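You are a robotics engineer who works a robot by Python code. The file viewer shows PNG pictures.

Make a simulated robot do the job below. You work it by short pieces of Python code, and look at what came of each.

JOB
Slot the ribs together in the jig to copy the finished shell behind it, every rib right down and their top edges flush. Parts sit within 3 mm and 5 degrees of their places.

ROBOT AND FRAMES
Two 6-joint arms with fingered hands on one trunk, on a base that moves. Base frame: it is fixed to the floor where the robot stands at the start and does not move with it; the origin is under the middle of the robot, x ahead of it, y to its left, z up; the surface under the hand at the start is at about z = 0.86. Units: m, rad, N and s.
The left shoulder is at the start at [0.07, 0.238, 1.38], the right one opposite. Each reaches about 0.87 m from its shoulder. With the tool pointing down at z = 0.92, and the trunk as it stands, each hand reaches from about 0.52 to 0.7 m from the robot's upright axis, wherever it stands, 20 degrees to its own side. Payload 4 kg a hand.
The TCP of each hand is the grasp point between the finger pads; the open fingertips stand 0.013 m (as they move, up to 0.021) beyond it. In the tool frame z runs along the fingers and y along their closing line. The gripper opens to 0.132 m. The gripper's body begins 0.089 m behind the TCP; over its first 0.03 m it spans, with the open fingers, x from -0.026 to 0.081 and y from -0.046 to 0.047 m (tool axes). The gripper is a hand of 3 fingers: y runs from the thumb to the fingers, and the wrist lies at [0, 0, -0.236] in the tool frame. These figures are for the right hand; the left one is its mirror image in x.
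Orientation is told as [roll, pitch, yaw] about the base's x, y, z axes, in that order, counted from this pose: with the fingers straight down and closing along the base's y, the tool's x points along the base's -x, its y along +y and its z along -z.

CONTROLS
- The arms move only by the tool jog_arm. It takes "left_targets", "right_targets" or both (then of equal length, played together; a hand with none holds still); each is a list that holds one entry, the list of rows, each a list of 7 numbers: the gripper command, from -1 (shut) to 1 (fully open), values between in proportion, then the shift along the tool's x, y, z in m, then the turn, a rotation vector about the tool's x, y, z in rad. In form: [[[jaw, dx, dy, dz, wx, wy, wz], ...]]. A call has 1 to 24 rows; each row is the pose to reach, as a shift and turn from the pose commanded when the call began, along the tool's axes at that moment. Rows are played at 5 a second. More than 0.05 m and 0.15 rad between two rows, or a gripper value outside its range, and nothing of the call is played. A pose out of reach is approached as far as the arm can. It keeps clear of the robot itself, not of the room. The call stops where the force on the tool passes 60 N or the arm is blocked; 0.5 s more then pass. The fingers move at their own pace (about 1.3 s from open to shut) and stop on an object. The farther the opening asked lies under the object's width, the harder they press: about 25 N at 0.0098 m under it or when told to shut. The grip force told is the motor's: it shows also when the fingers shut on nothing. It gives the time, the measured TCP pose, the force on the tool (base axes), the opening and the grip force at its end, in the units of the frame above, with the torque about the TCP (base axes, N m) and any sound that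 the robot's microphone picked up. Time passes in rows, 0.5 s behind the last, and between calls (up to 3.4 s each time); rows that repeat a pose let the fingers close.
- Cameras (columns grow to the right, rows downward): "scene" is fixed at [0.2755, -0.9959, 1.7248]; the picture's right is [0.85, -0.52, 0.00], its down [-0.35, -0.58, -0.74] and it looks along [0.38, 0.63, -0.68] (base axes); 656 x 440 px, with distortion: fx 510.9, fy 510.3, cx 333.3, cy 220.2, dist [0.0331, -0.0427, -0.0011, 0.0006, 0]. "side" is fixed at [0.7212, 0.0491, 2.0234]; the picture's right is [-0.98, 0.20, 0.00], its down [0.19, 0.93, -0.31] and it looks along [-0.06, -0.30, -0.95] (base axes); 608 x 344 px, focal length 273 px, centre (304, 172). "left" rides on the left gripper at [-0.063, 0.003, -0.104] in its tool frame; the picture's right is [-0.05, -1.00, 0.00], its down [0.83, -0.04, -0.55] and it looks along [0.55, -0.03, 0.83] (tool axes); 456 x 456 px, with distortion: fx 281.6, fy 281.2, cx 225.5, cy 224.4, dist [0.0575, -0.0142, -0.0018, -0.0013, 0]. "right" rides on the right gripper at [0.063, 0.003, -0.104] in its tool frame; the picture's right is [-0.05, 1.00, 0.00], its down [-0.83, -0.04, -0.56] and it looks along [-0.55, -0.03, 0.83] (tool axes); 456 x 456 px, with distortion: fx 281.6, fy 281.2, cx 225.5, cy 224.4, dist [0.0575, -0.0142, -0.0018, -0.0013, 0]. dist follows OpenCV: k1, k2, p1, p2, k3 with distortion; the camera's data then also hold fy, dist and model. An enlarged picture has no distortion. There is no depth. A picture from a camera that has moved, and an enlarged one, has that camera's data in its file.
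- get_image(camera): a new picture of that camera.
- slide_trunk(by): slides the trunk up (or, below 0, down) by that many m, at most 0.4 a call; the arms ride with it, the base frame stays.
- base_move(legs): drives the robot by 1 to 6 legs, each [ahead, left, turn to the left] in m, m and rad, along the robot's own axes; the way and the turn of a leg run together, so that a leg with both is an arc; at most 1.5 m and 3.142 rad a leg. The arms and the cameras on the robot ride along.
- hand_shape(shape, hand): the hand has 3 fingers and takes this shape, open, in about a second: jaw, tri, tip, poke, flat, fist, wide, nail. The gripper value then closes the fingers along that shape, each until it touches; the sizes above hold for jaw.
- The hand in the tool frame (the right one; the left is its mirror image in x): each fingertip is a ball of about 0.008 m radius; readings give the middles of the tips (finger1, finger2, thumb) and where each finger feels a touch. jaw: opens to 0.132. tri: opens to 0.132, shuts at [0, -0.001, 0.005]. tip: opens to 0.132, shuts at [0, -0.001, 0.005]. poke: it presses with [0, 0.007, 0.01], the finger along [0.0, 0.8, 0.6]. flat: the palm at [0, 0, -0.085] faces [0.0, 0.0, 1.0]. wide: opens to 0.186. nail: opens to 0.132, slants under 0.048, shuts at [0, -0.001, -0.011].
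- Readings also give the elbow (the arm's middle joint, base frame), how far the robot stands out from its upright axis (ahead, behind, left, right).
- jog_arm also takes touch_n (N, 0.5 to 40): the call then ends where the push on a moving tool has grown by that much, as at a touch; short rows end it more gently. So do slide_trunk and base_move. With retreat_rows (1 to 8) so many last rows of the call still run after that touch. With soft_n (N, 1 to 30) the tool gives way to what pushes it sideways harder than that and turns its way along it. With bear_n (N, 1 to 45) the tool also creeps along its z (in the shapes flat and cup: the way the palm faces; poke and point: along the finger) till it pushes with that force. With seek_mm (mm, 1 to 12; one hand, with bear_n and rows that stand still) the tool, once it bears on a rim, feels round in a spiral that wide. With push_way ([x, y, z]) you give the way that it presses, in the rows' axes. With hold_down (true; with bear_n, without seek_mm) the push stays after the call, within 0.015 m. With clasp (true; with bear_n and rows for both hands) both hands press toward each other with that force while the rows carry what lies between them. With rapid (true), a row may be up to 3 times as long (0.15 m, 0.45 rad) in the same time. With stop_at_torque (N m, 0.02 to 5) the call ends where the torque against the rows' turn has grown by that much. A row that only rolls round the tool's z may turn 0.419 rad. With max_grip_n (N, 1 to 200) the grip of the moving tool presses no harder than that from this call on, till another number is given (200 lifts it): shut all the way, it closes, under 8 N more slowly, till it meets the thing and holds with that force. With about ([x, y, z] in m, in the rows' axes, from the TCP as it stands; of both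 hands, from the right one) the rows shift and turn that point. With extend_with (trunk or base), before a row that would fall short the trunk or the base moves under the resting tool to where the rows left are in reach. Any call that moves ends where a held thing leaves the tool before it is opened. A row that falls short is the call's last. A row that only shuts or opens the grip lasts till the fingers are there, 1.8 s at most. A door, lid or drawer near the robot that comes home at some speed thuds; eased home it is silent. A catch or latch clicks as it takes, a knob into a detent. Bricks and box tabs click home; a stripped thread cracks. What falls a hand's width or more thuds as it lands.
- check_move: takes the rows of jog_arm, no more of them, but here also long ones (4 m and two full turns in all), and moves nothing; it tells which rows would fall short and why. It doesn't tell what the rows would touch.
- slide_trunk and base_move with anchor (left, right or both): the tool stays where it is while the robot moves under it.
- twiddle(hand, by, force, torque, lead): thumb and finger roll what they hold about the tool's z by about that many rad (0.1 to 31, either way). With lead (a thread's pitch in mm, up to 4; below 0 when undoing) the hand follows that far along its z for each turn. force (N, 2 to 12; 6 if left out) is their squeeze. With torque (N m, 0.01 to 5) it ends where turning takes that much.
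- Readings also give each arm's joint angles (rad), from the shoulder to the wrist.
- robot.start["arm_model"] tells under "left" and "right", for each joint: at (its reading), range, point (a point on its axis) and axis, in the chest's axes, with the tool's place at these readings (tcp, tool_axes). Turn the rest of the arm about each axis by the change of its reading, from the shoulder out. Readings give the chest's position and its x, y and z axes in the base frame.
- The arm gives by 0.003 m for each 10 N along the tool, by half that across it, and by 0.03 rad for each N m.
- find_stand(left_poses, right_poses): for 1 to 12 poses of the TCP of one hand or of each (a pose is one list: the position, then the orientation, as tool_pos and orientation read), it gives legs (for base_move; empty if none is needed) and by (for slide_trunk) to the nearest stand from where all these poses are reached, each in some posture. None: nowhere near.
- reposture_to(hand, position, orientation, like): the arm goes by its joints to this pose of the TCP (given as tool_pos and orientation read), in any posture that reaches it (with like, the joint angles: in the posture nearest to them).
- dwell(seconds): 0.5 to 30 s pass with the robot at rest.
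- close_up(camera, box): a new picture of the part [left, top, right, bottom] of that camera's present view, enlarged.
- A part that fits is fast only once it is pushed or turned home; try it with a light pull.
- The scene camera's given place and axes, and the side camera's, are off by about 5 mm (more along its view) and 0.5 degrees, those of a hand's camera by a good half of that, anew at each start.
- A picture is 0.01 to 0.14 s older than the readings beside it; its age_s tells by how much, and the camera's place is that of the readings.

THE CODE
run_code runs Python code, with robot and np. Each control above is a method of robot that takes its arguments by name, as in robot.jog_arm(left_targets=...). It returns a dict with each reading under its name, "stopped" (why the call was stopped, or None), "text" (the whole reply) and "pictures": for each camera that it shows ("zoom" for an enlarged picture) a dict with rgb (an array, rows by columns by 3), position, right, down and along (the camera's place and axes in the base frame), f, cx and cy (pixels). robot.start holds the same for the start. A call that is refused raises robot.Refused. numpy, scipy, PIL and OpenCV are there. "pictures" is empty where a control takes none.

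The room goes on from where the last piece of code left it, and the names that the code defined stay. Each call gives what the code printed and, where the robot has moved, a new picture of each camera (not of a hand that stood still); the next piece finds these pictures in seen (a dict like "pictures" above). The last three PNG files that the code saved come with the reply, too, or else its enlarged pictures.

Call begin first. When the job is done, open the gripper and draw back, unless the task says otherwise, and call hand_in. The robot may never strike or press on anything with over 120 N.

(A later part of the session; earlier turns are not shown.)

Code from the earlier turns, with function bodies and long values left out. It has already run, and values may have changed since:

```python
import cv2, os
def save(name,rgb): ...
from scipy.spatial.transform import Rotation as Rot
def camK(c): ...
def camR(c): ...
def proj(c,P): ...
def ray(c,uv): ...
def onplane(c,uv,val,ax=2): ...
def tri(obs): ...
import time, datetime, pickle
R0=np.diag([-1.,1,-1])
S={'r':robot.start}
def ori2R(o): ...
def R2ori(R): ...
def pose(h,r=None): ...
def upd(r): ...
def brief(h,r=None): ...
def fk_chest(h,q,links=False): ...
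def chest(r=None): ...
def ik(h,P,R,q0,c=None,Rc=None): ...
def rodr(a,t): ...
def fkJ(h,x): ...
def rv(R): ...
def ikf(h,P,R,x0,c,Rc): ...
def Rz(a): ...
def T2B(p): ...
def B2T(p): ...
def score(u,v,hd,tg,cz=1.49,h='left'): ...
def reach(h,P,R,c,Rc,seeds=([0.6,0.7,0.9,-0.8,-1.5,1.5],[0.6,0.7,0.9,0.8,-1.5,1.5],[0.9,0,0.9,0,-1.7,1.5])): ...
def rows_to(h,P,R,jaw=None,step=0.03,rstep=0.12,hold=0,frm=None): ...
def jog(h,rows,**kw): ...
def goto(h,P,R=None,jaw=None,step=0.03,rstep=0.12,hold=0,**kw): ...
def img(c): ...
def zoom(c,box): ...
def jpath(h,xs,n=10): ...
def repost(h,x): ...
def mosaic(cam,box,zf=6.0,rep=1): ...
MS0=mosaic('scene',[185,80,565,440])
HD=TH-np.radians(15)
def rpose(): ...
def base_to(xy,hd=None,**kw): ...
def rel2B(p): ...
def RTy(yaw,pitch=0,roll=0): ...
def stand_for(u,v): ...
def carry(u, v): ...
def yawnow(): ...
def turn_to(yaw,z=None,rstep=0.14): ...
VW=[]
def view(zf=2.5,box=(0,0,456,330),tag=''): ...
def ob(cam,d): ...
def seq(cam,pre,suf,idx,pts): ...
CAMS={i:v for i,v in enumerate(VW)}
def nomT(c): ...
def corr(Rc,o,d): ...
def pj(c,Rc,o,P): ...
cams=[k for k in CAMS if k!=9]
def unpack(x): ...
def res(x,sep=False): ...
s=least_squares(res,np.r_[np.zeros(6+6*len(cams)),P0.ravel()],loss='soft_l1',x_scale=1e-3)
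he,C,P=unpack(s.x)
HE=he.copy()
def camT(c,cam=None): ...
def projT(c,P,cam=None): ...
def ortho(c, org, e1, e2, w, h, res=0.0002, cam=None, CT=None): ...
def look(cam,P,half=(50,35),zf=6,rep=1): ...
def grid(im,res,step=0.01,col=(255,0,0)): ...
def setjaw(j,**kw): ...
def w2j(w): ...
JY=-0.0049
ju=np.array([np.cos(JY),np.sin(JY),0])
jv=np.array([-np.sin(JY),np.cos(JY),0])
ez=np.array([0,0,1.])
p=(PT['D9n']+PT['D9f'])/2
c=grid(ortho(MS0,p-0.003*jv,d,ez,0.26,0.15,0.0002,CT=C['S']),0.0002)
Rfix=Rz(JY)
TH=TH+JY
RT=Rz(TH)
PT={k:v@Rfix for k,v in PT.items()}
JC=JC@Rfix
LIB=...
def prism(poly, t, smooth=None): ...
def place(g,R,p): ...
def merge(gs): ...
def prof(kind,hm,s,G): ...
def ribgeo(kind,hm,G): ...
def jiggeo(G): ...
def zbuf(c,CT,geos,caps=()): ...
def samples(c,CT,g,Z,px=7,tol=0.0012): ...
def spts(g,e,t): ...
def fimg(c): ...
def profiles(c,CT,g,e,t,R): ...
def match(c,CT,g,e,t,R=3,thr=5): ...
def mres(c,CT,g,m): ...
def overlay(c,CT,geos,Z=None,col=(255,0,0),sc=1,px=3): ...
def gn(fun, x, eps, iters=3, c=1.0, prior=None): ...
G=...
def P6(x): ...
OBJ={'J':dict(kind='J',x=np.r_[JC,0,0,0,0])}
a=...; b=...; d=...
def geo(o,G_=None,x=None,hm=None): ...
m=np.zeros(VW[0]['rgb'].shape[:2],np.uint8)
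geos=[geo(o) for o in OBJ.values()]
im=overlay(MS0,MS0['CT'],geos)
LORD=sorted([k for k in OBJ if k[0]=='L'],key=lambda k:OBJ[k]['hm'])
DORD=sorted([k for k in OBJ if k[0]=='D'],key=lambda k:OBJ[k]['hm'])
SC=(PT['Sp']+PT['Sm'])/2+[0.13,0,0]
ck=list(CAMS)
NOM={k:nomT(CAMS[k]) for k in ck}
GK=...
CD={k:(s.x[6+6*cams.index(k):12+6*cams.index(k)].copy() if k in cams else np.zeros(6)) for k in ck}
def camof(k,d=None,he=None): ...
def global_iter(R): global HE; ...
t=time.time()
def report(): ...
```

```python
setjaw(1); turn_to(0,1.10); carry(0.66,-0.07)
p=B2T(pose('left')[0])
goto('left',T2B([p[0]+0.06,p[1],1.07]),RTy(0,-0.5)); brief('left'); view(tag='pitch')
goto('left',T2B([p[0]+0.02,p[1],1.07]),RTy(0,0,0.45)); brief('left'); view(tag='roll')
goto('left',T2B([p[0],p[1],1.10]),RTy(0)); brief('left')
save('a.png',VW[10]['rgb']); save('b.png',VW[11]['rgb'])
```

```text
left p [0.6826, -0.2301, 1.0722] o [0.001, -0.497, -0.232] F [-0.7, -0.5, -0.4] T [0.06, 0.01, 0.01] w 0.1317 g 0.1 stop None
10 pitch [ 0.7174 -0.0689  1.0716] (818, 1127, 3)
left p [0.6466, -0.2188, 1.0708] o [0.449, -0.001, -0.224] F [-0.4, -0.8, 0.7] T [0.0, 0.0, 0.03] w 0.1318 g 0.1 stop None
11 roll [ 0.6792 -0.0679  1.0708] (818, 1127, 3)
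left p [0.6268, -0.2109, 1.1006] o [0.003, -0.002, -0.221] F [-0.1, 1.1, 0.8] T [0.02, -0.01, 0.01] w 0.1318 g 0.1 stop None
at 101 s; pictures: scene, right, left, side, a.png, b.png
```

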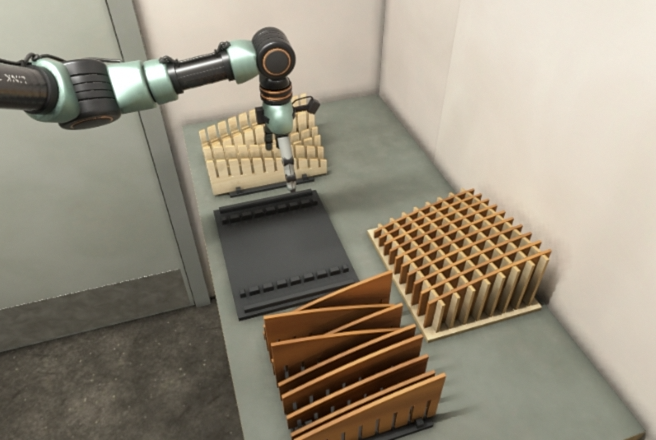

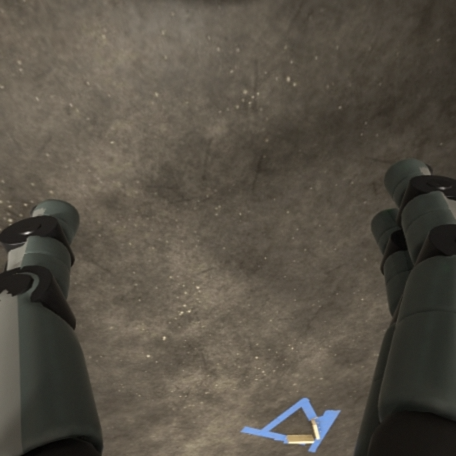

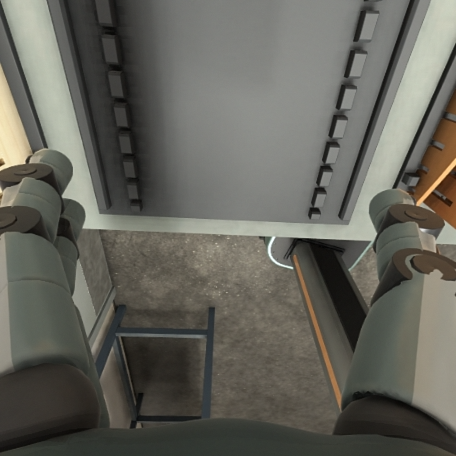

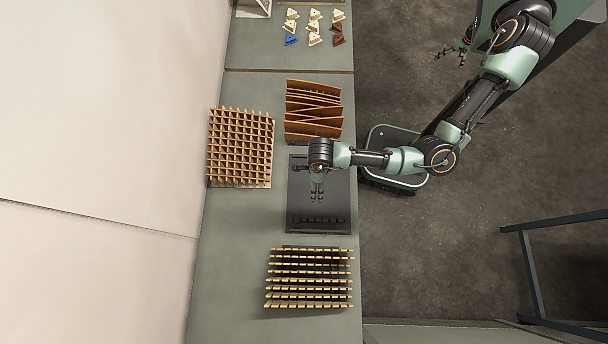

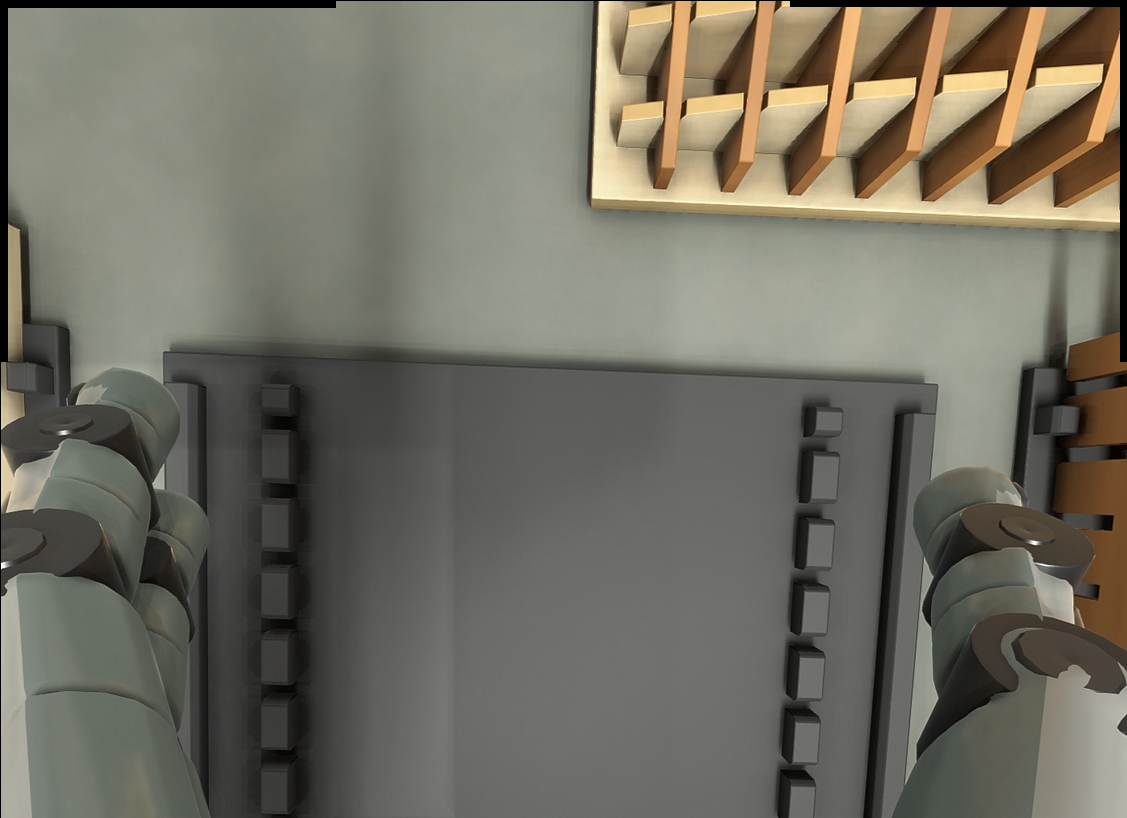

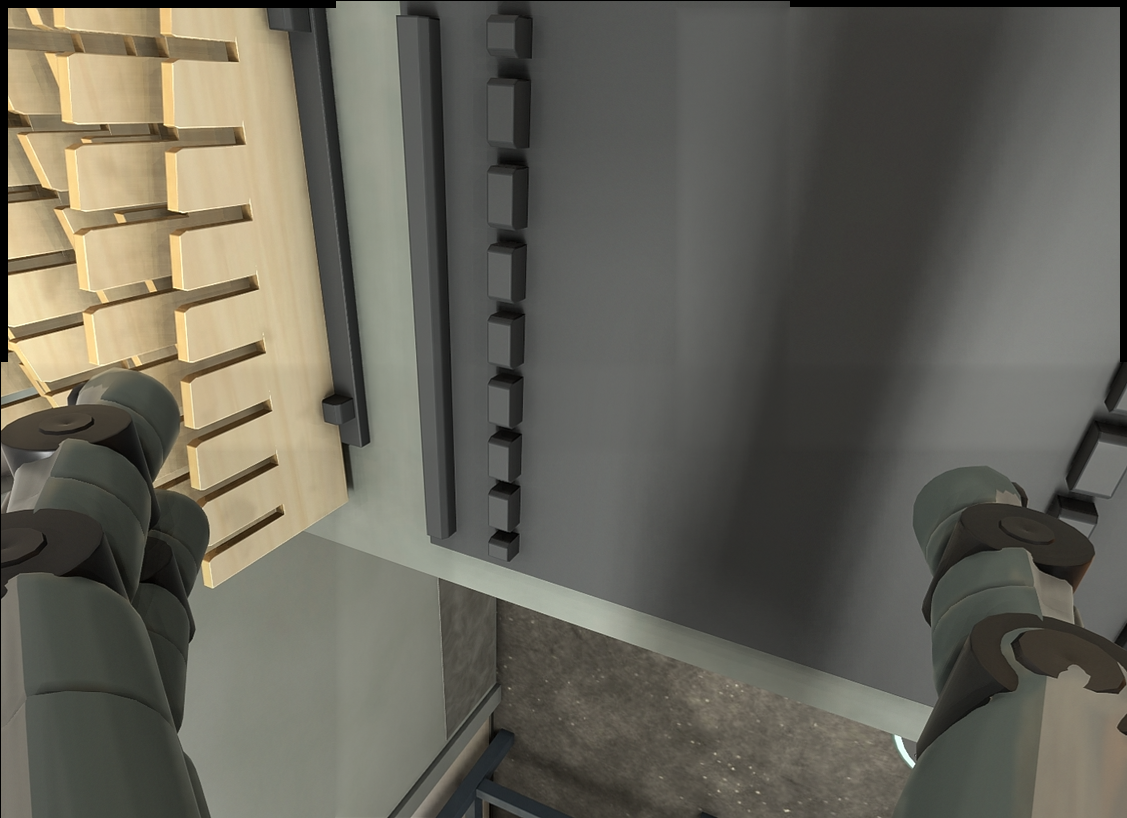

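```python
for i in (10,11): VW[i]['mask']=VW[0]['mask']; CAMS[i]=VW[i]; CD[i]=np.zeros(6)
ck=list(CAMS); NOM={k:nomT(CAMS[k]) for k in ck}
dz=0.8684-OBJ['J']['x'][2]
HE[:3]+=NOM[0][0]@np.array([0,0,dz])
for k in 'SD': CD[k][:3]+=NOM[k][0]@np.array([0,0,dz])
for n,o in OBJ.items():
    o['x'][2]+=dz
    if n[0]=='s': o['x'][2]+=0.003; o['hm']-=0.003; o['x'][3:5]=0
def global_iter(R):
    geos={k:geo(o) for k,o in OBJ.items()}; CT={k:camof(k) for k in ck}; M={}
    for k in ck:
        Z=zbuf(CAMS[k],CT[k],geos.values())
        for n,g in geos.items():
            m=match(CAMS[k],CT[k],g,*samples(CAMS[k],CT[k],g,Z,px=10),R=R+(3 if (k in (10,11) and R>3) else 0))
            if m and len(m['t'])>3: M[k,n]=m
    off={};o=0
    for key,m in M.items(): off[key]=slice(o,o+len(m['t'])); o+=len(m['t'])
    r=np.zeros(o)
    for (k,n),m in M.items(): r[off[k,n]]=mres(CAMS[k],CT[k],geos[n],m)
    cols=[];pars=[];e=1e-5
    def col(newg,newc):
        c=np.zeros(o,np.float32)
        for (k,n),m in M.items():
            if n in newg or k in newc: c[off[k,n]]=(mres(CAMS[k],newc.get(k,CT[k]),newg.get(n,geos[n]),m)-r[off[k,n]])/e
        cols.append(c)
    for a in GK:
        G2=dict(G); G2[a]+=e; col({n:geo(ob_,G2) for n,ob_ in OBJ.items() if (ob_['kind']=='J')==(GK.index(a)>=12)},{}); pars.append(('G',a,0,0.05 if a in('La','Lb','Da','Db') else 0.002,0))
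    for gp in 'JLDs':
        col({n:geo(ob_,x=ob_['x']+np.eye(7)[2]*e) for n,ob_ in OBJ.items() if n[0]==gp},{}); pars.append(('z',gp,0,0.01,0))
    for n,ob_ in OBJ.items():
        for i in ([0,1,5] if (n=='J' or n[0]=='s') else [0,1,3,5]):
            x=ob_['x'].copy(); x[i]+=e; col({n:geo(ob_,x=x)},{}); pars.append(('x',n,i,0.003,0))
        if n!='J': col({n:geo(ob_,hm=ob_['hm']+e)},{}); pars.append(('h',n,0,0.003,0))
    for i in range(6):
        col({},{k:camof(k,he=HE+np.eye(6)[i]*e) for k in ck if not isinstance(k,str)}); pars.append(('he',0,i,[.003,.005][i//3]*0.2,HE[i]))
        for k in ck:
            col({},{k:camof(k,d=CD[k]+np.eye(6)[i]*e)}); pars.append(('c',k,i,([.006,.009] if isinstance(k,str) else [.0007,.002])[i//3]*0.2,CD[k][i]))
    J=np.array(cols,float).T; sg=np.array([p[3] for p in pars]); v0=np.array([p[4] for p in pars]); dx=np.zeros(len(pars))
    for it in range(4):
        w=1/(1+((r+J@dx)/0.6)**2); dx=-np.linalg.solve(J.T@(J*w[:,None])+np.diag(1/sg**2),J.T@(w*r)+v0/sg**2)
    for p,d in zip(pars,dx):
        if p[0]=='G': G[p[1]]+=d
        elif p[0]=='z':
            for n,ob_ in OBJ.items():
                if n[0]==p[1]: ob_['x'][2]+=d
        elif p[0]=='x': OBJ[p[1]]['x'][p[2]]+=d
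        elif p[0]=='h': OBJ[p[1]]['hm']+=d
        elif p[0]=='he': HE[p[2]]+=d
        else: CD[p[1]][p[2]]+=d
    print('n',o,'med',np.median(np.abs(r)),np.median(np.abs(r+J@dx)),{k:round(float(np.median(np.abs(np.concatenate([(r+J@dx)[off[q]] for q in off if q[0]==k])))),2) for k in ck})
for R in [4,4,3,3]: global_iter(R)
report()
```

```text
n 36409 med 0.2614798992872074 0.22447380087572746 {0: 0.29, 1: 0.23, 2: 0.25, 3: 0.2, 4: 0.18, 5: 0.24, 6: 0.22, 7: 0.25, 8: 0.2, 9: 0.24, 'S': 0.24, 'D': 0.15, 10: 0.34, 11: 0.29}
n 36425 med 0.22622734308245468 0.22408343505608622 {0: 0.29, 1: 0.22, 2: 0.25, 3: 0.2, 4: 0.18, 5: 0.24, 6: 0.23, 7: 0.25, 8: 0.2, 9: 0.24, 'S': 0.24, 'D': 0.15, 10: 0.3, 11: 0.29}
n 36259 med 0.2156129777430968 0.21471965470734228 {0: 0.26, 1: 0.21, 2: 0.24, 3: 0.2, 4: 0.17, 5: 0.23, 6: 0.21, 7: 0.23, 8: 0.2, 9: 0.24, 'S': 0.24, 'D': 0.14, 10: 0.27, 11: 0.26}
n 36235 med 0.21349480748175456 0.21348905479322977 {0: 0.25, 1: 0.21, 2: 0.23, 3: 0.2, 4: 0.17, 5: 0.23, 6: 0.21, 7: 0.23, 8: 0.2, 9: 0.24, 'S': 0.24, 'D': 0.14, 10: 0.27, 11: 0.25}
{'t': np.float64(6.08), 'slot': np.float64(6.81), 'cw': np.float64(1.07), 'ch': np.float64(3.31), 'LL': np.float64(310.13), 'DL': np.float64(249.86), 'La': np.float64(209.91), 'Lb': np.float64(-299.91), 'Da': np.float64(260.17), 'Db': np.float64(-449.41), 'Lf': np.float64(-0.3), 'Df': np.float64(0.27), 'ju': np.float64(134.86), 'jv': np.float64(175.02), 'cslot': np.float64(6.93), 'cH': np.float64(13.99), 'ccw': np.float64(2.26), 'cch': np.float64(2.06), 'cend': np.float64(120.91), 'ct': np.float64(11.57), 'cv': np.float64(120.04), 's0': np.float64(155.93), 's1': np.float64(167.96), 'sH': np.float64(12.21), 'scw': np.float64(2.5), 'sch': np.float64(4.06), 'su': np.float64(119.77)}
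HE [ 0.2939  2.0666 -2.9213  0.058   3.1491 -3.8396]
0 [-0.3613 -0.3596 -0.2297 -0.6736  0.5872  0.297 ]
1 [-0.0545  0.0828  0.0877 -0.6265 -0.3673  1.082 ]
2 [-0.1005 -0.3223  0.1611 -0.5173  0.7085 -0.8317]
3 [-0.4504  0.2791 -0.0753  0.5148  1.1795  0.4417]
4 [-0.3824 -0.4347  0.2038 -0.5101  0.584   0.483 ]
5 [ 0.818   0.3394 -0.0751  0.907  -1.3704  0.6599]
6 [ 0.5404 -0.4331 -0.2518 -1.1546 -1.3927 -0.8191]
7 [ 0.2891  0.4419 -0.0581  1.1481 -0.5497  0.0742]
8 [-0.421  -0.0667 -0.0156  0.0416  0.5673 -0.3812]
9 [ 0.4956  0.284  -0.5598  0.473  -1.0476 -0.6517]
S [1.4936 0.1336 1.4164 1.5192 2.4887 2.8689]
D [-1.6847  3.5648  6.0291  1.604   1.8903 -0.59  ]
10 [-0.0061  0.0842  0.9665  0.193   0.0933  0.0381]
11 [-0.3509  0.2176 -0.3129  0.2139  1.5116 -1.0065]
J [640.6128 -70.846  870.4764   0.       0.       0.4378] 0
L0 [670.4226 169.9984 867.9861   2.6648   0.       0.3331] 81.0
L1 [670.4236 196.8717 868.0277   0.6072   0.       0.5385] 104.4
L2 [670.5694 223.8991 868.0426   1.9057   0.       1.1696] 61.3
L3 [670.5746 250.8854 868.0431   0.2071   0.       1.0228] 71.5
L4 [670.5218 277.913  868.0468   0.4043   0.       1.3233] 110.6
L5 [670.6078 304.9439 868.0409  -0.0093   0.       0.9023] 97.3
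L6 [670.5543 331.9548 868.0413  -0.0388   0.       0.8025] 89.4
L7 [670.4708 358.9157 868.0354  -0.6145   0.       0.8968] 115.9
D0 [ 670.9312 -309.323   867.9976    1.8573    0.        1.3625] 60.1
D1 [ 670.9394 -336.393   868.01     -0.0091    0.        0.5192] 116.7
D2 [ 671.0112 -363.4166  868.0176   -0.3485    0.        0.37  ] 112.6
D3 [ 670.9877 -390.3847  868.0158    0.344     0.        0.6951] 83.8
D4 [ 670.99   -417.3748  868.0159    0.2603    0.        0.7276] 108.0
D5 [ 670.9764 -444.4521  868.0161   -0.1351    0.        0.6504] 90.7
D6 [ 670.9911 -471.4911  868.0159   -0.2424    0.        0.729 ] 97.1
D7 [ 671.0044 -498.4878  868.02     -0.2548    0.        0.8801] 76.5
D8 [ 671.0517 -525.6344  868.0171   -2.1407    0.        0.7709] 68.5
D9 [ 671.0762 -552.5962  867.9922   -1.412     0.        0.9495] 102.8
sl0 [ 875.1823 -248.6356  871.0375    0.        0.        3.7546] 61.7
sl1 [ 905.2218 -248.495   870.9841    0.        0.        3.7803] 71.9
sl2 [ 935.2189 -248.4115  870.9829    0.        0.        3.8168] 81.3
sl3 [ 965.2545 -248.3035  870.9822    0.        0.        3.8927] 89.9
sl4 [ 995.2567 -248.2062  870.9827    0.        0.        4.0211] 97.7
sl5 [1025.2664 -248.0994  870.9826    0.        0.        4.    ] 104.7
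sl6 [1055.2781 -247.9797  870.9828    0.        0.        4.084 ] 110.9
sl7 [1085.3089 -247.8372  870.9817    0.        0.        3.9646] 116.2
sd0 [ 979.7361 -113.0259  870.985     0.        0.        3.9019] 60.0
sd1 [ 979.8104 -143.071   870.9862    0.        0.        3.669 ] 68.5
sd2 [ 979.9297 -173.0885  870.9871    0.        0.        3.6373] 76.5
sd3 [ 980.0453 -203.1169  870.987     0.        0.        3.5018] 83.9
sd4 [ 980.1607 -233.1301  870.9866    0.        0.        3.7005] 90.7
sd5 [ 980.2857 -263.138   870.9847    0.        0.        3.5311] 97.0
sd6 [ 980.3967 -293.148   870.9833    0.        0.        3.3936] 102.8
sd7 [ 980.4774 -323.1589  870.9836    0.        0.        3.4487] 107.9
sd8 [ 980.5884 -353.1821  870.9833    0.        0.        3.5174] 112.6
sd9 [ 980.7007 -383.2068  870.9853    0.        0.        3.4318] 116.8
at 101 s; pictures: none, as the robot has not moved
```

```python
G.update(t=0.00605,slot=0.0068,LL=0.31,DL=0.25,La=0.21,Lb=-0.3,Da=0.26,Db=-0.45)
CFIX={'scene':CD['S'].copy(),'side':CD['D'].copy()}
for i,k in enumerate(LORD): OBJ[k]['hm']=0.5*(OBJ[k]['hm']+OBJ['sl%d'%i]['hm']-0.0003)
MNT=[(v['tool'][1].T@(v['position']-v['tool'][0]),v['tool'][1].T@camR(v).T) for v in VW]
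print(np.array([m[0] for m in MNT]).round(4))
pickle.dump(dict(G=G,OBJ=OBJ,HE=HE,CFIX=CFIX,TH=TH),open('/workdir/cal1.pkl','wb'))
hd=-np.radians(15)
cands=[(x,y) for x in np.arange(0.36,0.58,0.03) for y in np.arange(0.49,0.72,0.03)]
tab={}
for yaw in (0,-np.pi/2,-np.pi):
    R=Rz(yaw-hd)@rodr([0,1,0],-0.25)@R0
    for xy in cands:
        ms=[]
        for z in (0.92,1.03,1.15):
            m,q,ps=reach('left',np.r_[xy,z],R,np.array([0,0,1.49]),np.eye(3),seeds=([0.3,1.0,1.3,0.9,-1.7,1.67+yaw],))
            ms.append(min(m,q[2]-0.25,1.45-q[1]))
        tab[yaw,xy]=ms
    b=sorted(cands,key=lambda c:-min(tab[yaw,c]))[:4]
    print(yaw,[(np.round(c,2),np.round(tab[yaw,c],2)) for c in b])
b=sorted(cands,key=lambda c:-min(min(tab[y,c]) for y in (0,-np.pi/2,-np.pi)))[:4]
for c in b: print(np.round(c,2),[np.round(tab[y,c],2) for y in (0,-np.pi/2,-np.pi)])
```

```text
[[-0.0634  0.0025 -0.1044]
 [-0.0636  0.0038 -0.1035]
 [-0.0621  0.0036 -0.1038]
 [-0.0629  0.0028 -0.1041]
 [-0.0631  0.003  -0.1041]
 [-0.0628  0.0032 -0.1025]
 [-0.0623  0.004  -0.104 ]
 [-0.0636  0.0043 -0.105 ]
 [-0.063   0.003  -0.1029]
 [-0.0636  0.0031 -0.1031]
 [-0.0628  0.0032 -0.1051]
 [-0.0632  0.0023 -0.1019]]
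0 [(array([0.51, 0.58]), array([0.54, 0.66, 0.47])), (array([0.48, 0.49]), array([0.84, 0.61, 0.44])), (array([0.51, 0.55]), array([0.69, 0.65, 0.43])), (array([0.51, 0.52]), array([0.8 , 0.61, 0.39]))]
-1.5707963267948966 [(array([0.45, 0.49]), array([0.64, 0.46, 0.34])), (array([0.45, 0.52]), array([0.6 , 0.47, 0.34])), (array([0.45, 0.55]), array([0.4 , 0.47, 0.32])), (array([0.48, 0.52]), array([0.38, 0.43, 0.23]))]
-3.141592653589793 [(array([0.36, 0.55]), array([0.44, 0.24, 0.16])), (array([0.36, 0.58]), array([0.48, 0.26, 0.15])), (array([0.36, 0.52]), array([0.41, 0.22, 0.14])), (array([0.36, 0.61]), array([0.39, 0.28, 0.14]))]
[0.45 0.52] [array([0.79, 0.53, 0.04]), array([0.6 , 0.47, 0.34]), array([ 0.27,  0.15, -0.13])]
[0.48 0.49] [array([0.84, 0.61, 0.44]), array([0.57, 0.42, 0.22]), array([ 0.01,  0.14, -0.16])]
[0.45 0.49] [array([0.84, 0.58, 0.17]), array([0.64, 0.46, 0.34]), array([ 0.45,  0.11, -0.17])]
[0.36 0.49] [array([ 0.65, -1.  , -1.  ]), array([ 0.64,  0.2 , -1.  ]), array([0.38, 0.19, 0.1 ])]
at 101 s; pictures: none, as the robot has not moved
```

```python
LIB2=r'''
Rm_nom=Rot.from_matrix(np.array([m[1] for m in MNT])).mean().as_matrix()   # camera axes (columns) in the tool frame
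Rc_t,o_t=corr(Rm_nom.T,np.array([-0.063,0.0031,-0.1038]),HE)                # rows: camera axes in tool frame; camera place
def tool2cam(p,R): return Rc_t@R.T, p+R@o_t
def cam2tool(CT):
    R=CT[0].T@Rc_t; return CT[1]-R@o_t,R
def rdT():
    p,R=pose('left'); return B2T(p),RT.T@R
EST={}
def est(): return (EST['p'],EST['R']) if EST else rdT()
def setest(p,R): EST['p']=np.array(p,float); EST['R']=np.array(R,float)
def handcaps(p,R,w=0.006):
    a=w/2; cs=[]
    for x,sg in ((-0.012,1),(0.012,1),(0,-1)):
        pts=[(x,sg*(0.008+a),0.005),(x,sg*(0.021+a),-0.009),(x,sg*(0.040+a),-0.037),(x*1.2,sg*0.034,-0.085)]
        for (A,B),r in zip(zip(pts[:-1],pts[1:]),(0.0105,0.012,0.014)): cs.append((p+R@A,p+R@B,r))
    return cs
def armcaps(p,R):
    cs=[(p+R@[0,0,-0.115],p+R@[0,0,-0.236],0.052),(p+R@[-0.07,0,-0.108],p+R@[-0.03,0,-0.13],0.024)]
    el=B2T(S['r']['left_elbow']); cs.append((p+R@[0,0,-0.236],el,0.06)); return cs
def ribx(o): return P6(o['x'])
def setrib(n,R,p):
    o=OBJ[n]; y=np.arctan2(R[1,0],R[0,0]); y0=np.round(y/(np.pi/2))*np.pi/2
    o['x']=np.r_[p,rv(R@Rz(-y0)),y0]
HELD={}
def sync():
    if HELD:
        p,R=est(); setrib(HELD['n'],R@HELD['R'],p+R@HELD['p'])
def hold(n):
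    p,R=est(); Rr,pr=ribx(OBJ[n]); HELD.update(n=n,R=R.T@Rr,p=R.T@(pr-p))
def mv(p,R=None,jaw=None,step=0.025,rstep=0.12,hold_=0,**kw):
    # move to a pose in the table frame, reckoned from the estimated pose
    if R is None: R=est()[1]
    for k in range(5):
        p0,Ra=est(); rows=rows_to('left',p,R,jaw,step,rstep,hold_,frm=(p0,Ra)); rows24=rows[:24]
        q0=rdT(); r=jog('left',rows24,**kw)
        if r['stopped'] or any('out of reach' in k for k in r):
            q1=rdT(); setest(p0+q1[0]-q0[0],q1[1]@q0[1].T@Ra); sync(); r['bad']=True; return r
        a=np.array(rows24[-1]); setest(p0+Ra@a[1:4],Ra@cv2.Rodrigues(a[4:7])[0])
        if len(rows)<=24: break
    sync(); return r
def drive(uv):
    p=est()[0]; q0=rdT(); b,h=rpose(); d=T2B([uv[0]-p[0],uv[1]-p[1],0])[:2]
    tgt=B2T(np.r_[b+d,0]); assert -0.25<tgt[0]<0.2 and tgt[1]<0.05,tgt
    r=base_to(b+d,HD if abs(h-HD)>0.04 else None); assert not r['stopped']
    setest(*rdT()); sync()
SWY={0:(0.50,0.53),-1:(0.45,0.51),-2:(0.37,0.56)}
def toolR(k,phi): return Rz(k*np.pi/2)@rodr([0,1,0],-phi)@R0
def swp(k,z):
    k0=int(np.floor(k)); f=k-k0; xy=np.array(SWY[k0])*(1-f)+(np.array(SWY[k0+1])*f if f>0 else 0)
    return B2T(rel2B(np.r_[xy,z]))
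def know():
    R=est()[1]; y=np.arctan2(-R[0,1],R[1,1]); return (y if y<1.2 else y-2*np.pi)/(np.pi/2)
def turnk(k,z,phi,rstep=0.1):
    k0=np.clip(np.round(know()),-2,0); n=int(max(1,abs(k-k0)*2))
    for i in range(1,n+1):
        kk=k0+(k-k0)*i/n; r=mv(swp(kk,z),toolR(kk,phi),rstep=rstep); assert 'bad' not in r
def allgeos(skip=()): return {n:geo(o) for n,o in OBJ.items() if n not in skip}
def fitcam(c,CT,names=None,caps=(),Rs=(10,5,3),sig=(0.001,0.003),verbose=False):
    gs=allgeos(); x=np.zeros(6); names=names or [n for n in gs if n!=HELD.get('n')]
    for R in Rs:
        ct=corr(*CT,x); Z=zbuf(c,ct,gs.values(),caps); Ps=[];U=[];N=[];Wt=[];tot=0
        for n in names:
            m=match(c,ct,gs[n],*samples(c,ct,gs[n],Z,px=8),R=R)
            if m: Ps.append(spts(gs[n],m['e'],m['t'])); U.append(m['u']); N.append(m['n']); Wt.append(m['w']); tot+=m['N']
        Ps,U,N,Wt=np.vstack(Ps),np.vstack(U),np.vstack(N),np.concatenate(Wt)
        x,r,sd=gn(lambda x:((pj(c,*corr(*CT,x),Ps)-U)*N).sum(1)*Wt,x,1e-6,2,c=max(0.6,R/4),prior=lambda x:x/np.repeat(sig,3))
    if verbose: print(' cam',c['cam'],'n',len(r),'/',tot,'med %.2f'%np.median(np.abs(r)),'inl %.2f'%np.mean(np.abs(r)<0.7),'d',(x*1000).round(1))
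    return corr(*CT,x)
def wview(box=(30,0,426,345),zf=2.5,names=None,verbose=True):
    upd(robot.dwell(seconds=0.5))
    c=mosaic('left',box,zf); p,R=est(); w=S['r']['left_width']
    CT=tool2cam(p,R); caps=handcaps(p,R,w)+[(p+R@[0,-0.03,-0.11],p+R@[0,0.03,-0.11],0.03)]
    CT=fitcam(c,CT,names,caps,verbose=verbose); c['CT']=CT; setest(*cam2tool(CT)); sync()
    p,R=est(); c['caps']=handcaps(p,R,w); return c
def fview(cam,P,half=(12,12)):
    c=look(cam,P,half); c['CT']=corr(*nomT(c),CFIX[cam]); p,R=est(); c['caps']=handcaps(p,R,S['r']['left_width'])+armcaps(p,R); return c
def ribbox(n):
    V=geo(OBJ[n])['V']; return V[::3]
def fitrib(n,views,Rs=(8,5,3,3),sig=(0.002,0.002,0.002,0.02,0.02,0.02),verbose=True,search=True):
    o=OBJ[n]; g0=ribgeo(o['kind'],o['hm'],G); Rr,pr=ribx(o); piv=np.array([0.02,0,o['hm']])
    oth=list(allgeos([n]).values()); Z0=[zbuf(c,c['CT'],oth,c['caps']) for c in views]
    def P(x):
        R=Rr@cv2.Rodrigues(x[3:6].copy())[0]; return R,pr+Rr@(piv+x[:3])-R@piv
    def smp(x,px):
        g=place(g0,*P(x)); return g,[samples(c,c['CT'],g,np.maximum(Z,zbuf(c,c['CT'],[g])),px=px) for c,Z in zip(views,Z0)]
    x=np.zeros(6)
    if search:
        def score(x,ss):
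            g=place(g0,*P(x)); t=0
            for c,(e,tt) in zip(views,ss):
                if len(e): u,nn,s_,G_=profiles(c,c['CT'],g,e,tt,1); t+=np.minimum(G_.max(1),25).sum()
            return t
        for rep in range(2):
            g,ss=smp(x,14)
            for i,vals in ((3,np.arange(-0.08,0.081,0.005)),(5,np.arange(-0.03,0.031,0.003)),(4,np.arange(-0.03,0.031,0.003)),(1,np.arange(-0.002,0.0021,0.0004)),(0,np.arange(-0.003,0.0031,0.0005)),(2,np.arange(-0.003,0.0031,0.0005))):
                sc=[score(np.where(np.arange(6)==i,v,x),ss) for v in vals]; x[i]=vals[int(np.argmax(sc))]
        Rs=Rs[1:]
    for R in Rs:
        g,ss=smp(x,6); ms=[(c,match(c,c['CT'],g,e,t,R=R)) for c,(e,t) in zip(views,ss)]; ms=[(c,m) for c,m in ms if m and len(m['t'])]
        f=lambda x:np.concatenate([mres(c,c['CT'],place(g0,*P(x)),m) for c,m in ms])
        x,r,sd=gn(f,x,1e-6,2,c=max(0.6,R/4),prior=lambda x:x/np.array(sig))
    setrib(n,*P(x))
    if HELD.get('n')==n: hold(n)
    if verbose:
        o_=0; s_=''
        for c,m in ms: rr=r[o_:o_+len(m['t'])]; o_+=len(rr); s_+=' %s %d/%d med %.2f inl %.2f;'%(c['cam'],len(rr),m['N'],np.median(np.abs(rr)),np.mean(np.abs(rr)<0.7))
        print(' fit',n,'change',(x*1000).round(1),'sd',(sd*1000).round(2),s_)
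def show(views,names=None,fn='a.png',maxw=1500):
    gs=allgeos(); ims=[]
    for c in views:
        Z=zbuf(c,c['CT'],gs.values(),c.get('caps',())); ims.append(overlay(c,c['CT'],[gs[n] for n in (names or gs)],Z,px=4))
    H=max(i.shape[0] for i in ims); im=np.hstack([np.pad(i,((0,H-i.shape[0]),(0,4),(0,0))) for i in ims])
    if im.shape[1]>maxw: im=cv2.resize(im,None,fx=maxw/im.shape[1],fy=maxw/im.shape[1],interpolation=cv2.INTER_AREA)
    save(fn,im)
def slope(n,s):
    k=OBJ[n]['kind']; return np.arctan(G[k+'a']+2*G[k+'b']*s)
def grasp_pose(n,s,d):
    o=OBJ[n]; Rr,pr=ribx(o); phi=slope(n,s); Rt=rodr([0,1,0],-phi)@R0
    return pr+Rr@(np.array([s,0,prof(o['kind'],o['hm'],s,G)])+Rt[:,2]*(d-0.0045)),Rr@Rt
def perr(p,R,pt,Rt): return 'dp',((p-pt)*1000).round(2),'dr',(rv(R@Rt.T)*1000).round(1)
'''
exec(LIB2)
print(o_t)
setest(*rdT()); setjaw(w2j(0.014))
n='L1'; pg,Rg=grasp_pose(n,0.021,0.009); print(pg)
turnk(-2,1.10,slope(n,0.021)); drive(pg[:2])
mv(pg+[0,0,0.05],Rg); brief('left')
c=wview(); print(perr(*est(),pg,Rg)); show([c])
```

```text
[-0.0629  0.0028 -0.1074]
[0.6486 0.1968 0.9723]
left p [0.6743, 0.0436, 1.0244] o [-0.003, -0.195, 2.914] F [-0.5, -1.1, 0.4] T [0.01, -0.02, 0.03] w 0.014 g 0.0 stop None
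 cam left n 2614 / 2676 med 0.30 inl 0.82 d [-2.8  1.  -1.2  0.1 -3.5 -2.6]
('dp', array([ 0.54, -2.37, 51.45]), 'dr', array([ 4.3,  0.2, -1.1]))
at 116 s; pictures: scene, right, left, side, a.png
```

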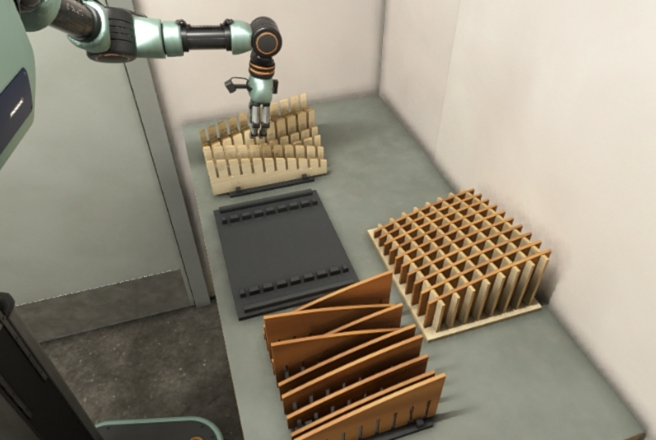

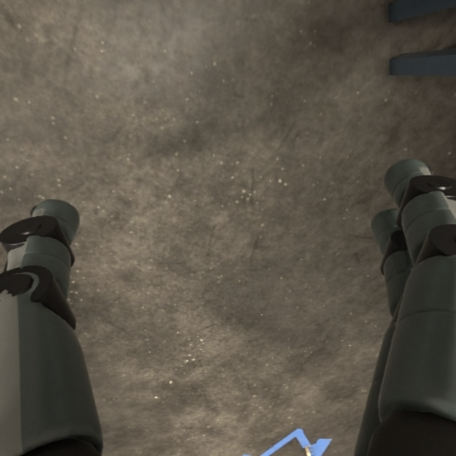

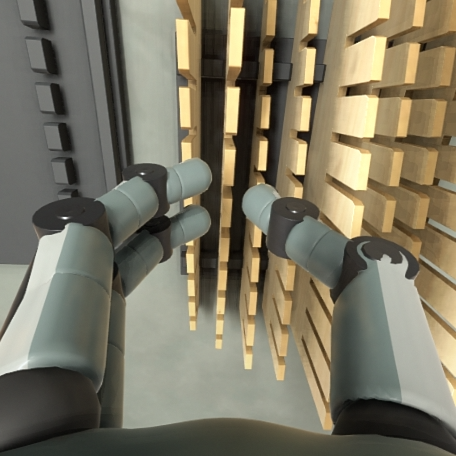

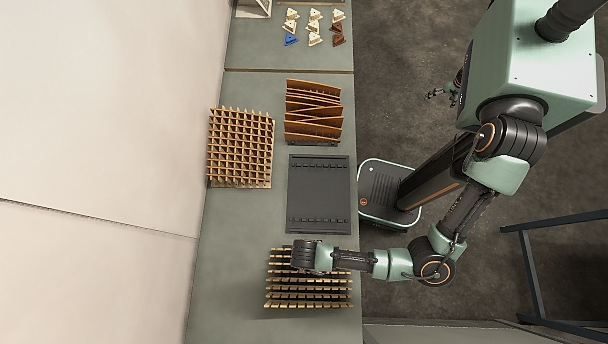

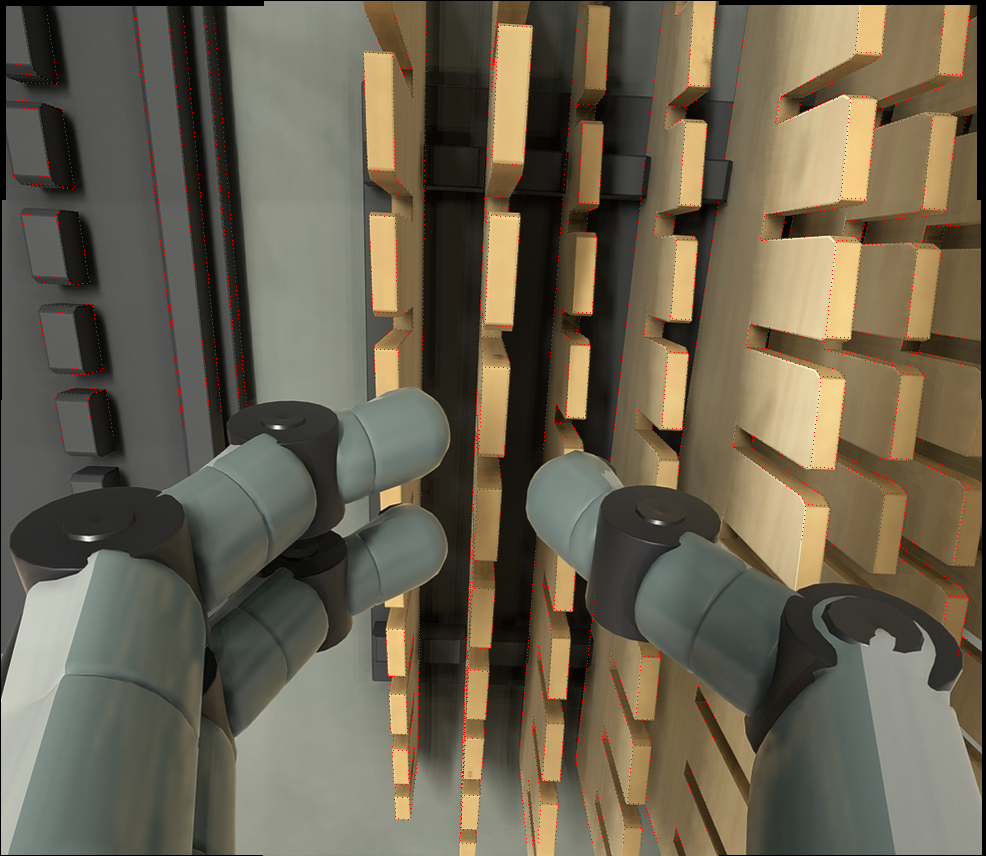

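```python
mv(pg+[0,0,0.022],Rg); brief('left')
c=wview(); print(perr(*est(),pg,Rg))
def tipsov(c):
    im=c['rgb'].copy(); p,R=est()
    for t,r_ in zip(S['r']['left_fingertips'],(0.008,0.008,0.009)):
        P=p+R@t; d=P-c['CT'][1]; d/=np.linalg.norm(d); a=np.cross(d,[0,0,1]); a/=np.linalg.norm(a); b=np.cross(d,a)
        u=pj(c,*c['CT'],np.array([P+r_*(a*np.cos(q)+b*np.sin(q)) for q in np.linspace(0,6.28,60)])).round().astype(int); im[u[:,1],u[:,0]]=(255,0,0)
    return im
print(S['r']['left_fingertips'])
save('a.png',cv2.resize(tipsov(c)[330:660,300:700],None,fx=2.5,fy=2.5,interpolation=cv2.INTER_CUBIC))
```

```text
left p [0.6741, 0.047, 0.9968] o [-0.003, -0.193, 2.916] F [-0.5, -0.5, -0.4] T [0.03, 0.0, -0.01] w 0.014 g 0.0 stop None
 cam left n 2263 / 2310 med 0.27 inl 0.85 d [ 0.  -1.1 -0.3  0.5 -3.7 -2.6]
('dp', array([-1.09,  0.44, 21.86]), 'dr', array([ 4.4, -0.3, -1. ]))
[[-0.0123, 0.0154, 0.0051], [0.0123, 0.015, 0.0051], [-0.0006, -0.0172, 0.004]]
at 117 s; pictures: scene, left, side, a.png
```

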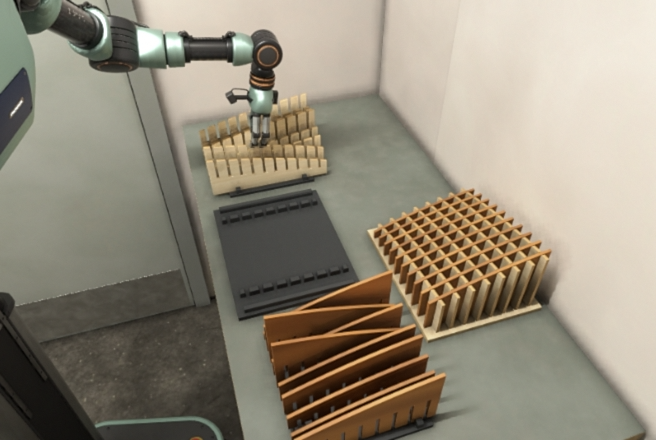

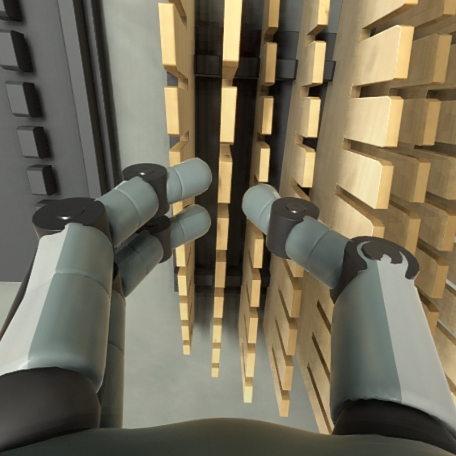

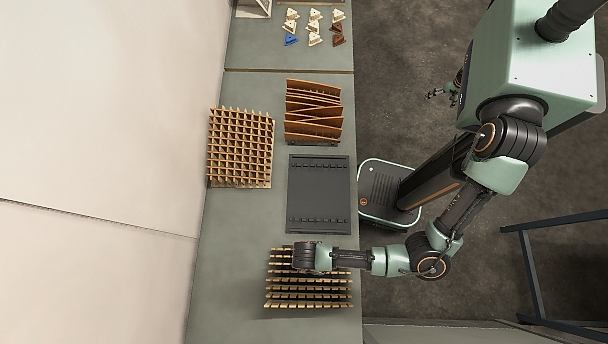

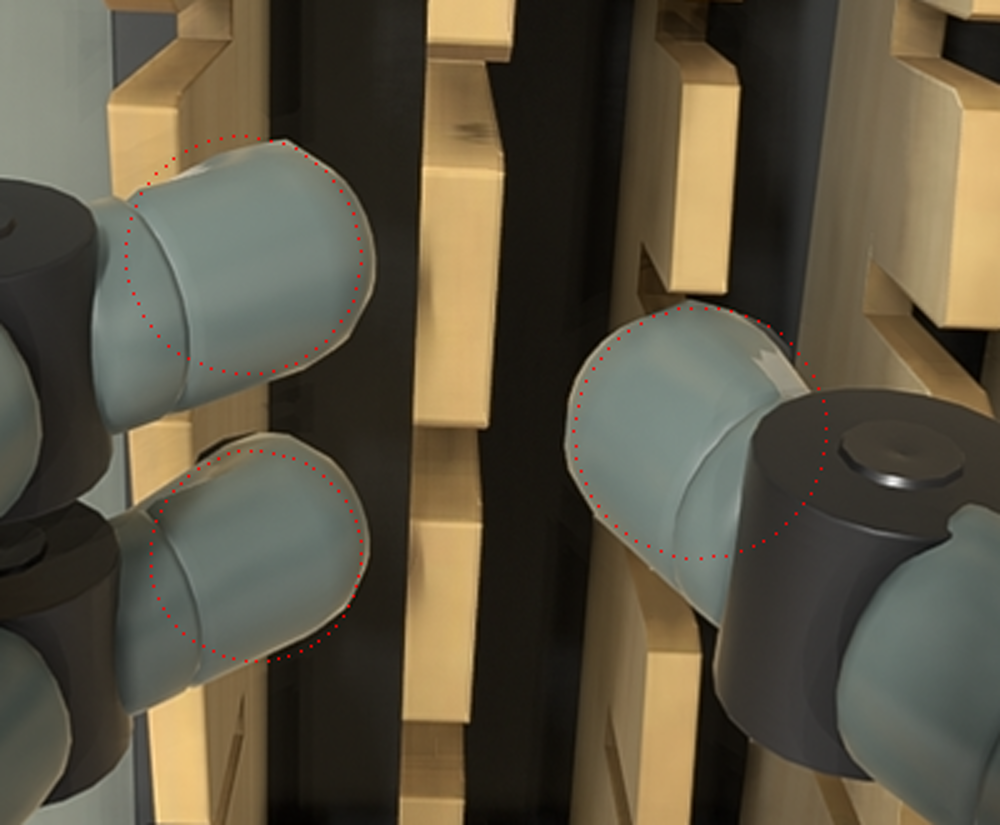

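```python
r=mv(pg,None,step=0.008,touch_n=4); brief('left')
c=wview(); print(perr(*est(),pg,Rg))
if not r['stopped']:
    r=setjaw(-1); brief('left'); print(r['text'])
    c=wview(names=[k for k in OBJ if k!=n]); print(perr(*est(),pg,Rg))
    vs=[c,fview('scene',ribbox(n)),fview('side',ribbox(n))]
    fitrib(n,vs); print(OBJ[n]['x']*1000); show(vs,[n],maxw=2000)
```

```text
left p [0.6761, 0.0462, 0.9731] o [-0.003, -0.195, 2.914] F [-0.2, 0.3, 1.1] T [0.02, -0.01, -0.02] w 0.014 g 0.0 stop None
 cam left n 2105 / 2154 med 0.33 inl 0.81 d [-0.   1.   0.6 -0.4  0.7  0.6]
('dp', array([ 1.15, -0.07, -0.17]), 'dr', array([ 3.5,  0.1, -0.7]))
left p [0.6759, 0.0462, 0.9728] o [-0.003, -0.195, 2.916] F [-0.5, 0.5, 0.9] T [-0.04, 0.0, 0.01] w 0.0024 g 25.2 stop None
clock: 120.2
left_tool_pos: [0.6759, 0.0462, 0.9728]
left_orientation: [-0.003, -0.195, 2.916]
left_contact_force: [-0.5, 0.5, 0.9]
left_mean force: [-0.27, -0.09, 0.4]
left_ft_torque: [-0.04, 0.0, 0.01]
left_width: 0.0024
left_finger_force: 25.2
left_shape: jaw
left_fingertips: [[-0.0113, 0.0087, 0.005], [0.012, 0.0086, 0.005], [-0.0006, -0.0088, 0.0028]]
left_touch: [[-0.0122, 0.0024, 0.0042], [0.0115, 0.003, 0.0045], [0.0001, -0.003, 0.0024]]
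left_joint angles: [0.106, 0.799, 0.0, 1.211, 0.801, -1.62, -1.571]
left_elbow: [0.4144, 0.0818, 1.2704]
right_tool_pos: [-0.1665, -0.6222, 0.7094]
right_orientation: [0.147, 0.087, -2.059]
right_contact_force: [0.9, 0.0, -0.1]
right_mean force: [0.26, -0.12, 0.07]
right_ft_torque: [0.01, 0.0, 0.01]
right_width: 0.1319
right_finger_force: 0.1
right_shape: jaw
right_fingertips: [[0.0125, 0.0741, 0.0047], [-0.0114, 0.0744, 0.0048], [0.0004, -0.0749, 0.0045]]
right_joint angles: [-0.721, 0.382, 0.0, 0.801, -1.197, 0.351, 1.499]
right_elbow: [-0.1727, -0.5413, 1.2471]
left joints allow a turn about the tool's z of: [1.396, -4.538]
trunk travel left (down, up): [-0.936, 0.004]
robot x, y, heading: [0.0866, -0.2744, -0.482]
stands out: [0.469, 0.267, 0.615, 0.491]
chest position: [0.0885, -0.2729, 1.4915]
chest axes: [[0.8853, -0.465, -0.0005], [0.465, 0.8853, -0.0005], [0.0006, 0.0002, 1.0]]
 cam left n 1650 / 1707 med 0.30 inl 0.80 d [ 0.1 -0.2  0.4 -0.2  0.7  0.4]
('dp', array([ 1.1 , -0.04, -0.64]), 'dr', array([ 2.8,  0.2, -0.7]))
 fit L1 change [-0.3 -0.3  0.4  0.2 -0.6 -0.2] sd [0.02 0.01 0.05 0.31 0.44 0.19]  left 555/555 med 0.39 inl 0.80; scene 669/696 med 0.37 inl 0.73; side 37/37 med 0.44 inl 0.78;
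[  670.6858   197.1401   868.3769     0.4299     0.5907     0.3291 -3141.5927]
at 121 s; pictures: scene, left, side, a.png
```

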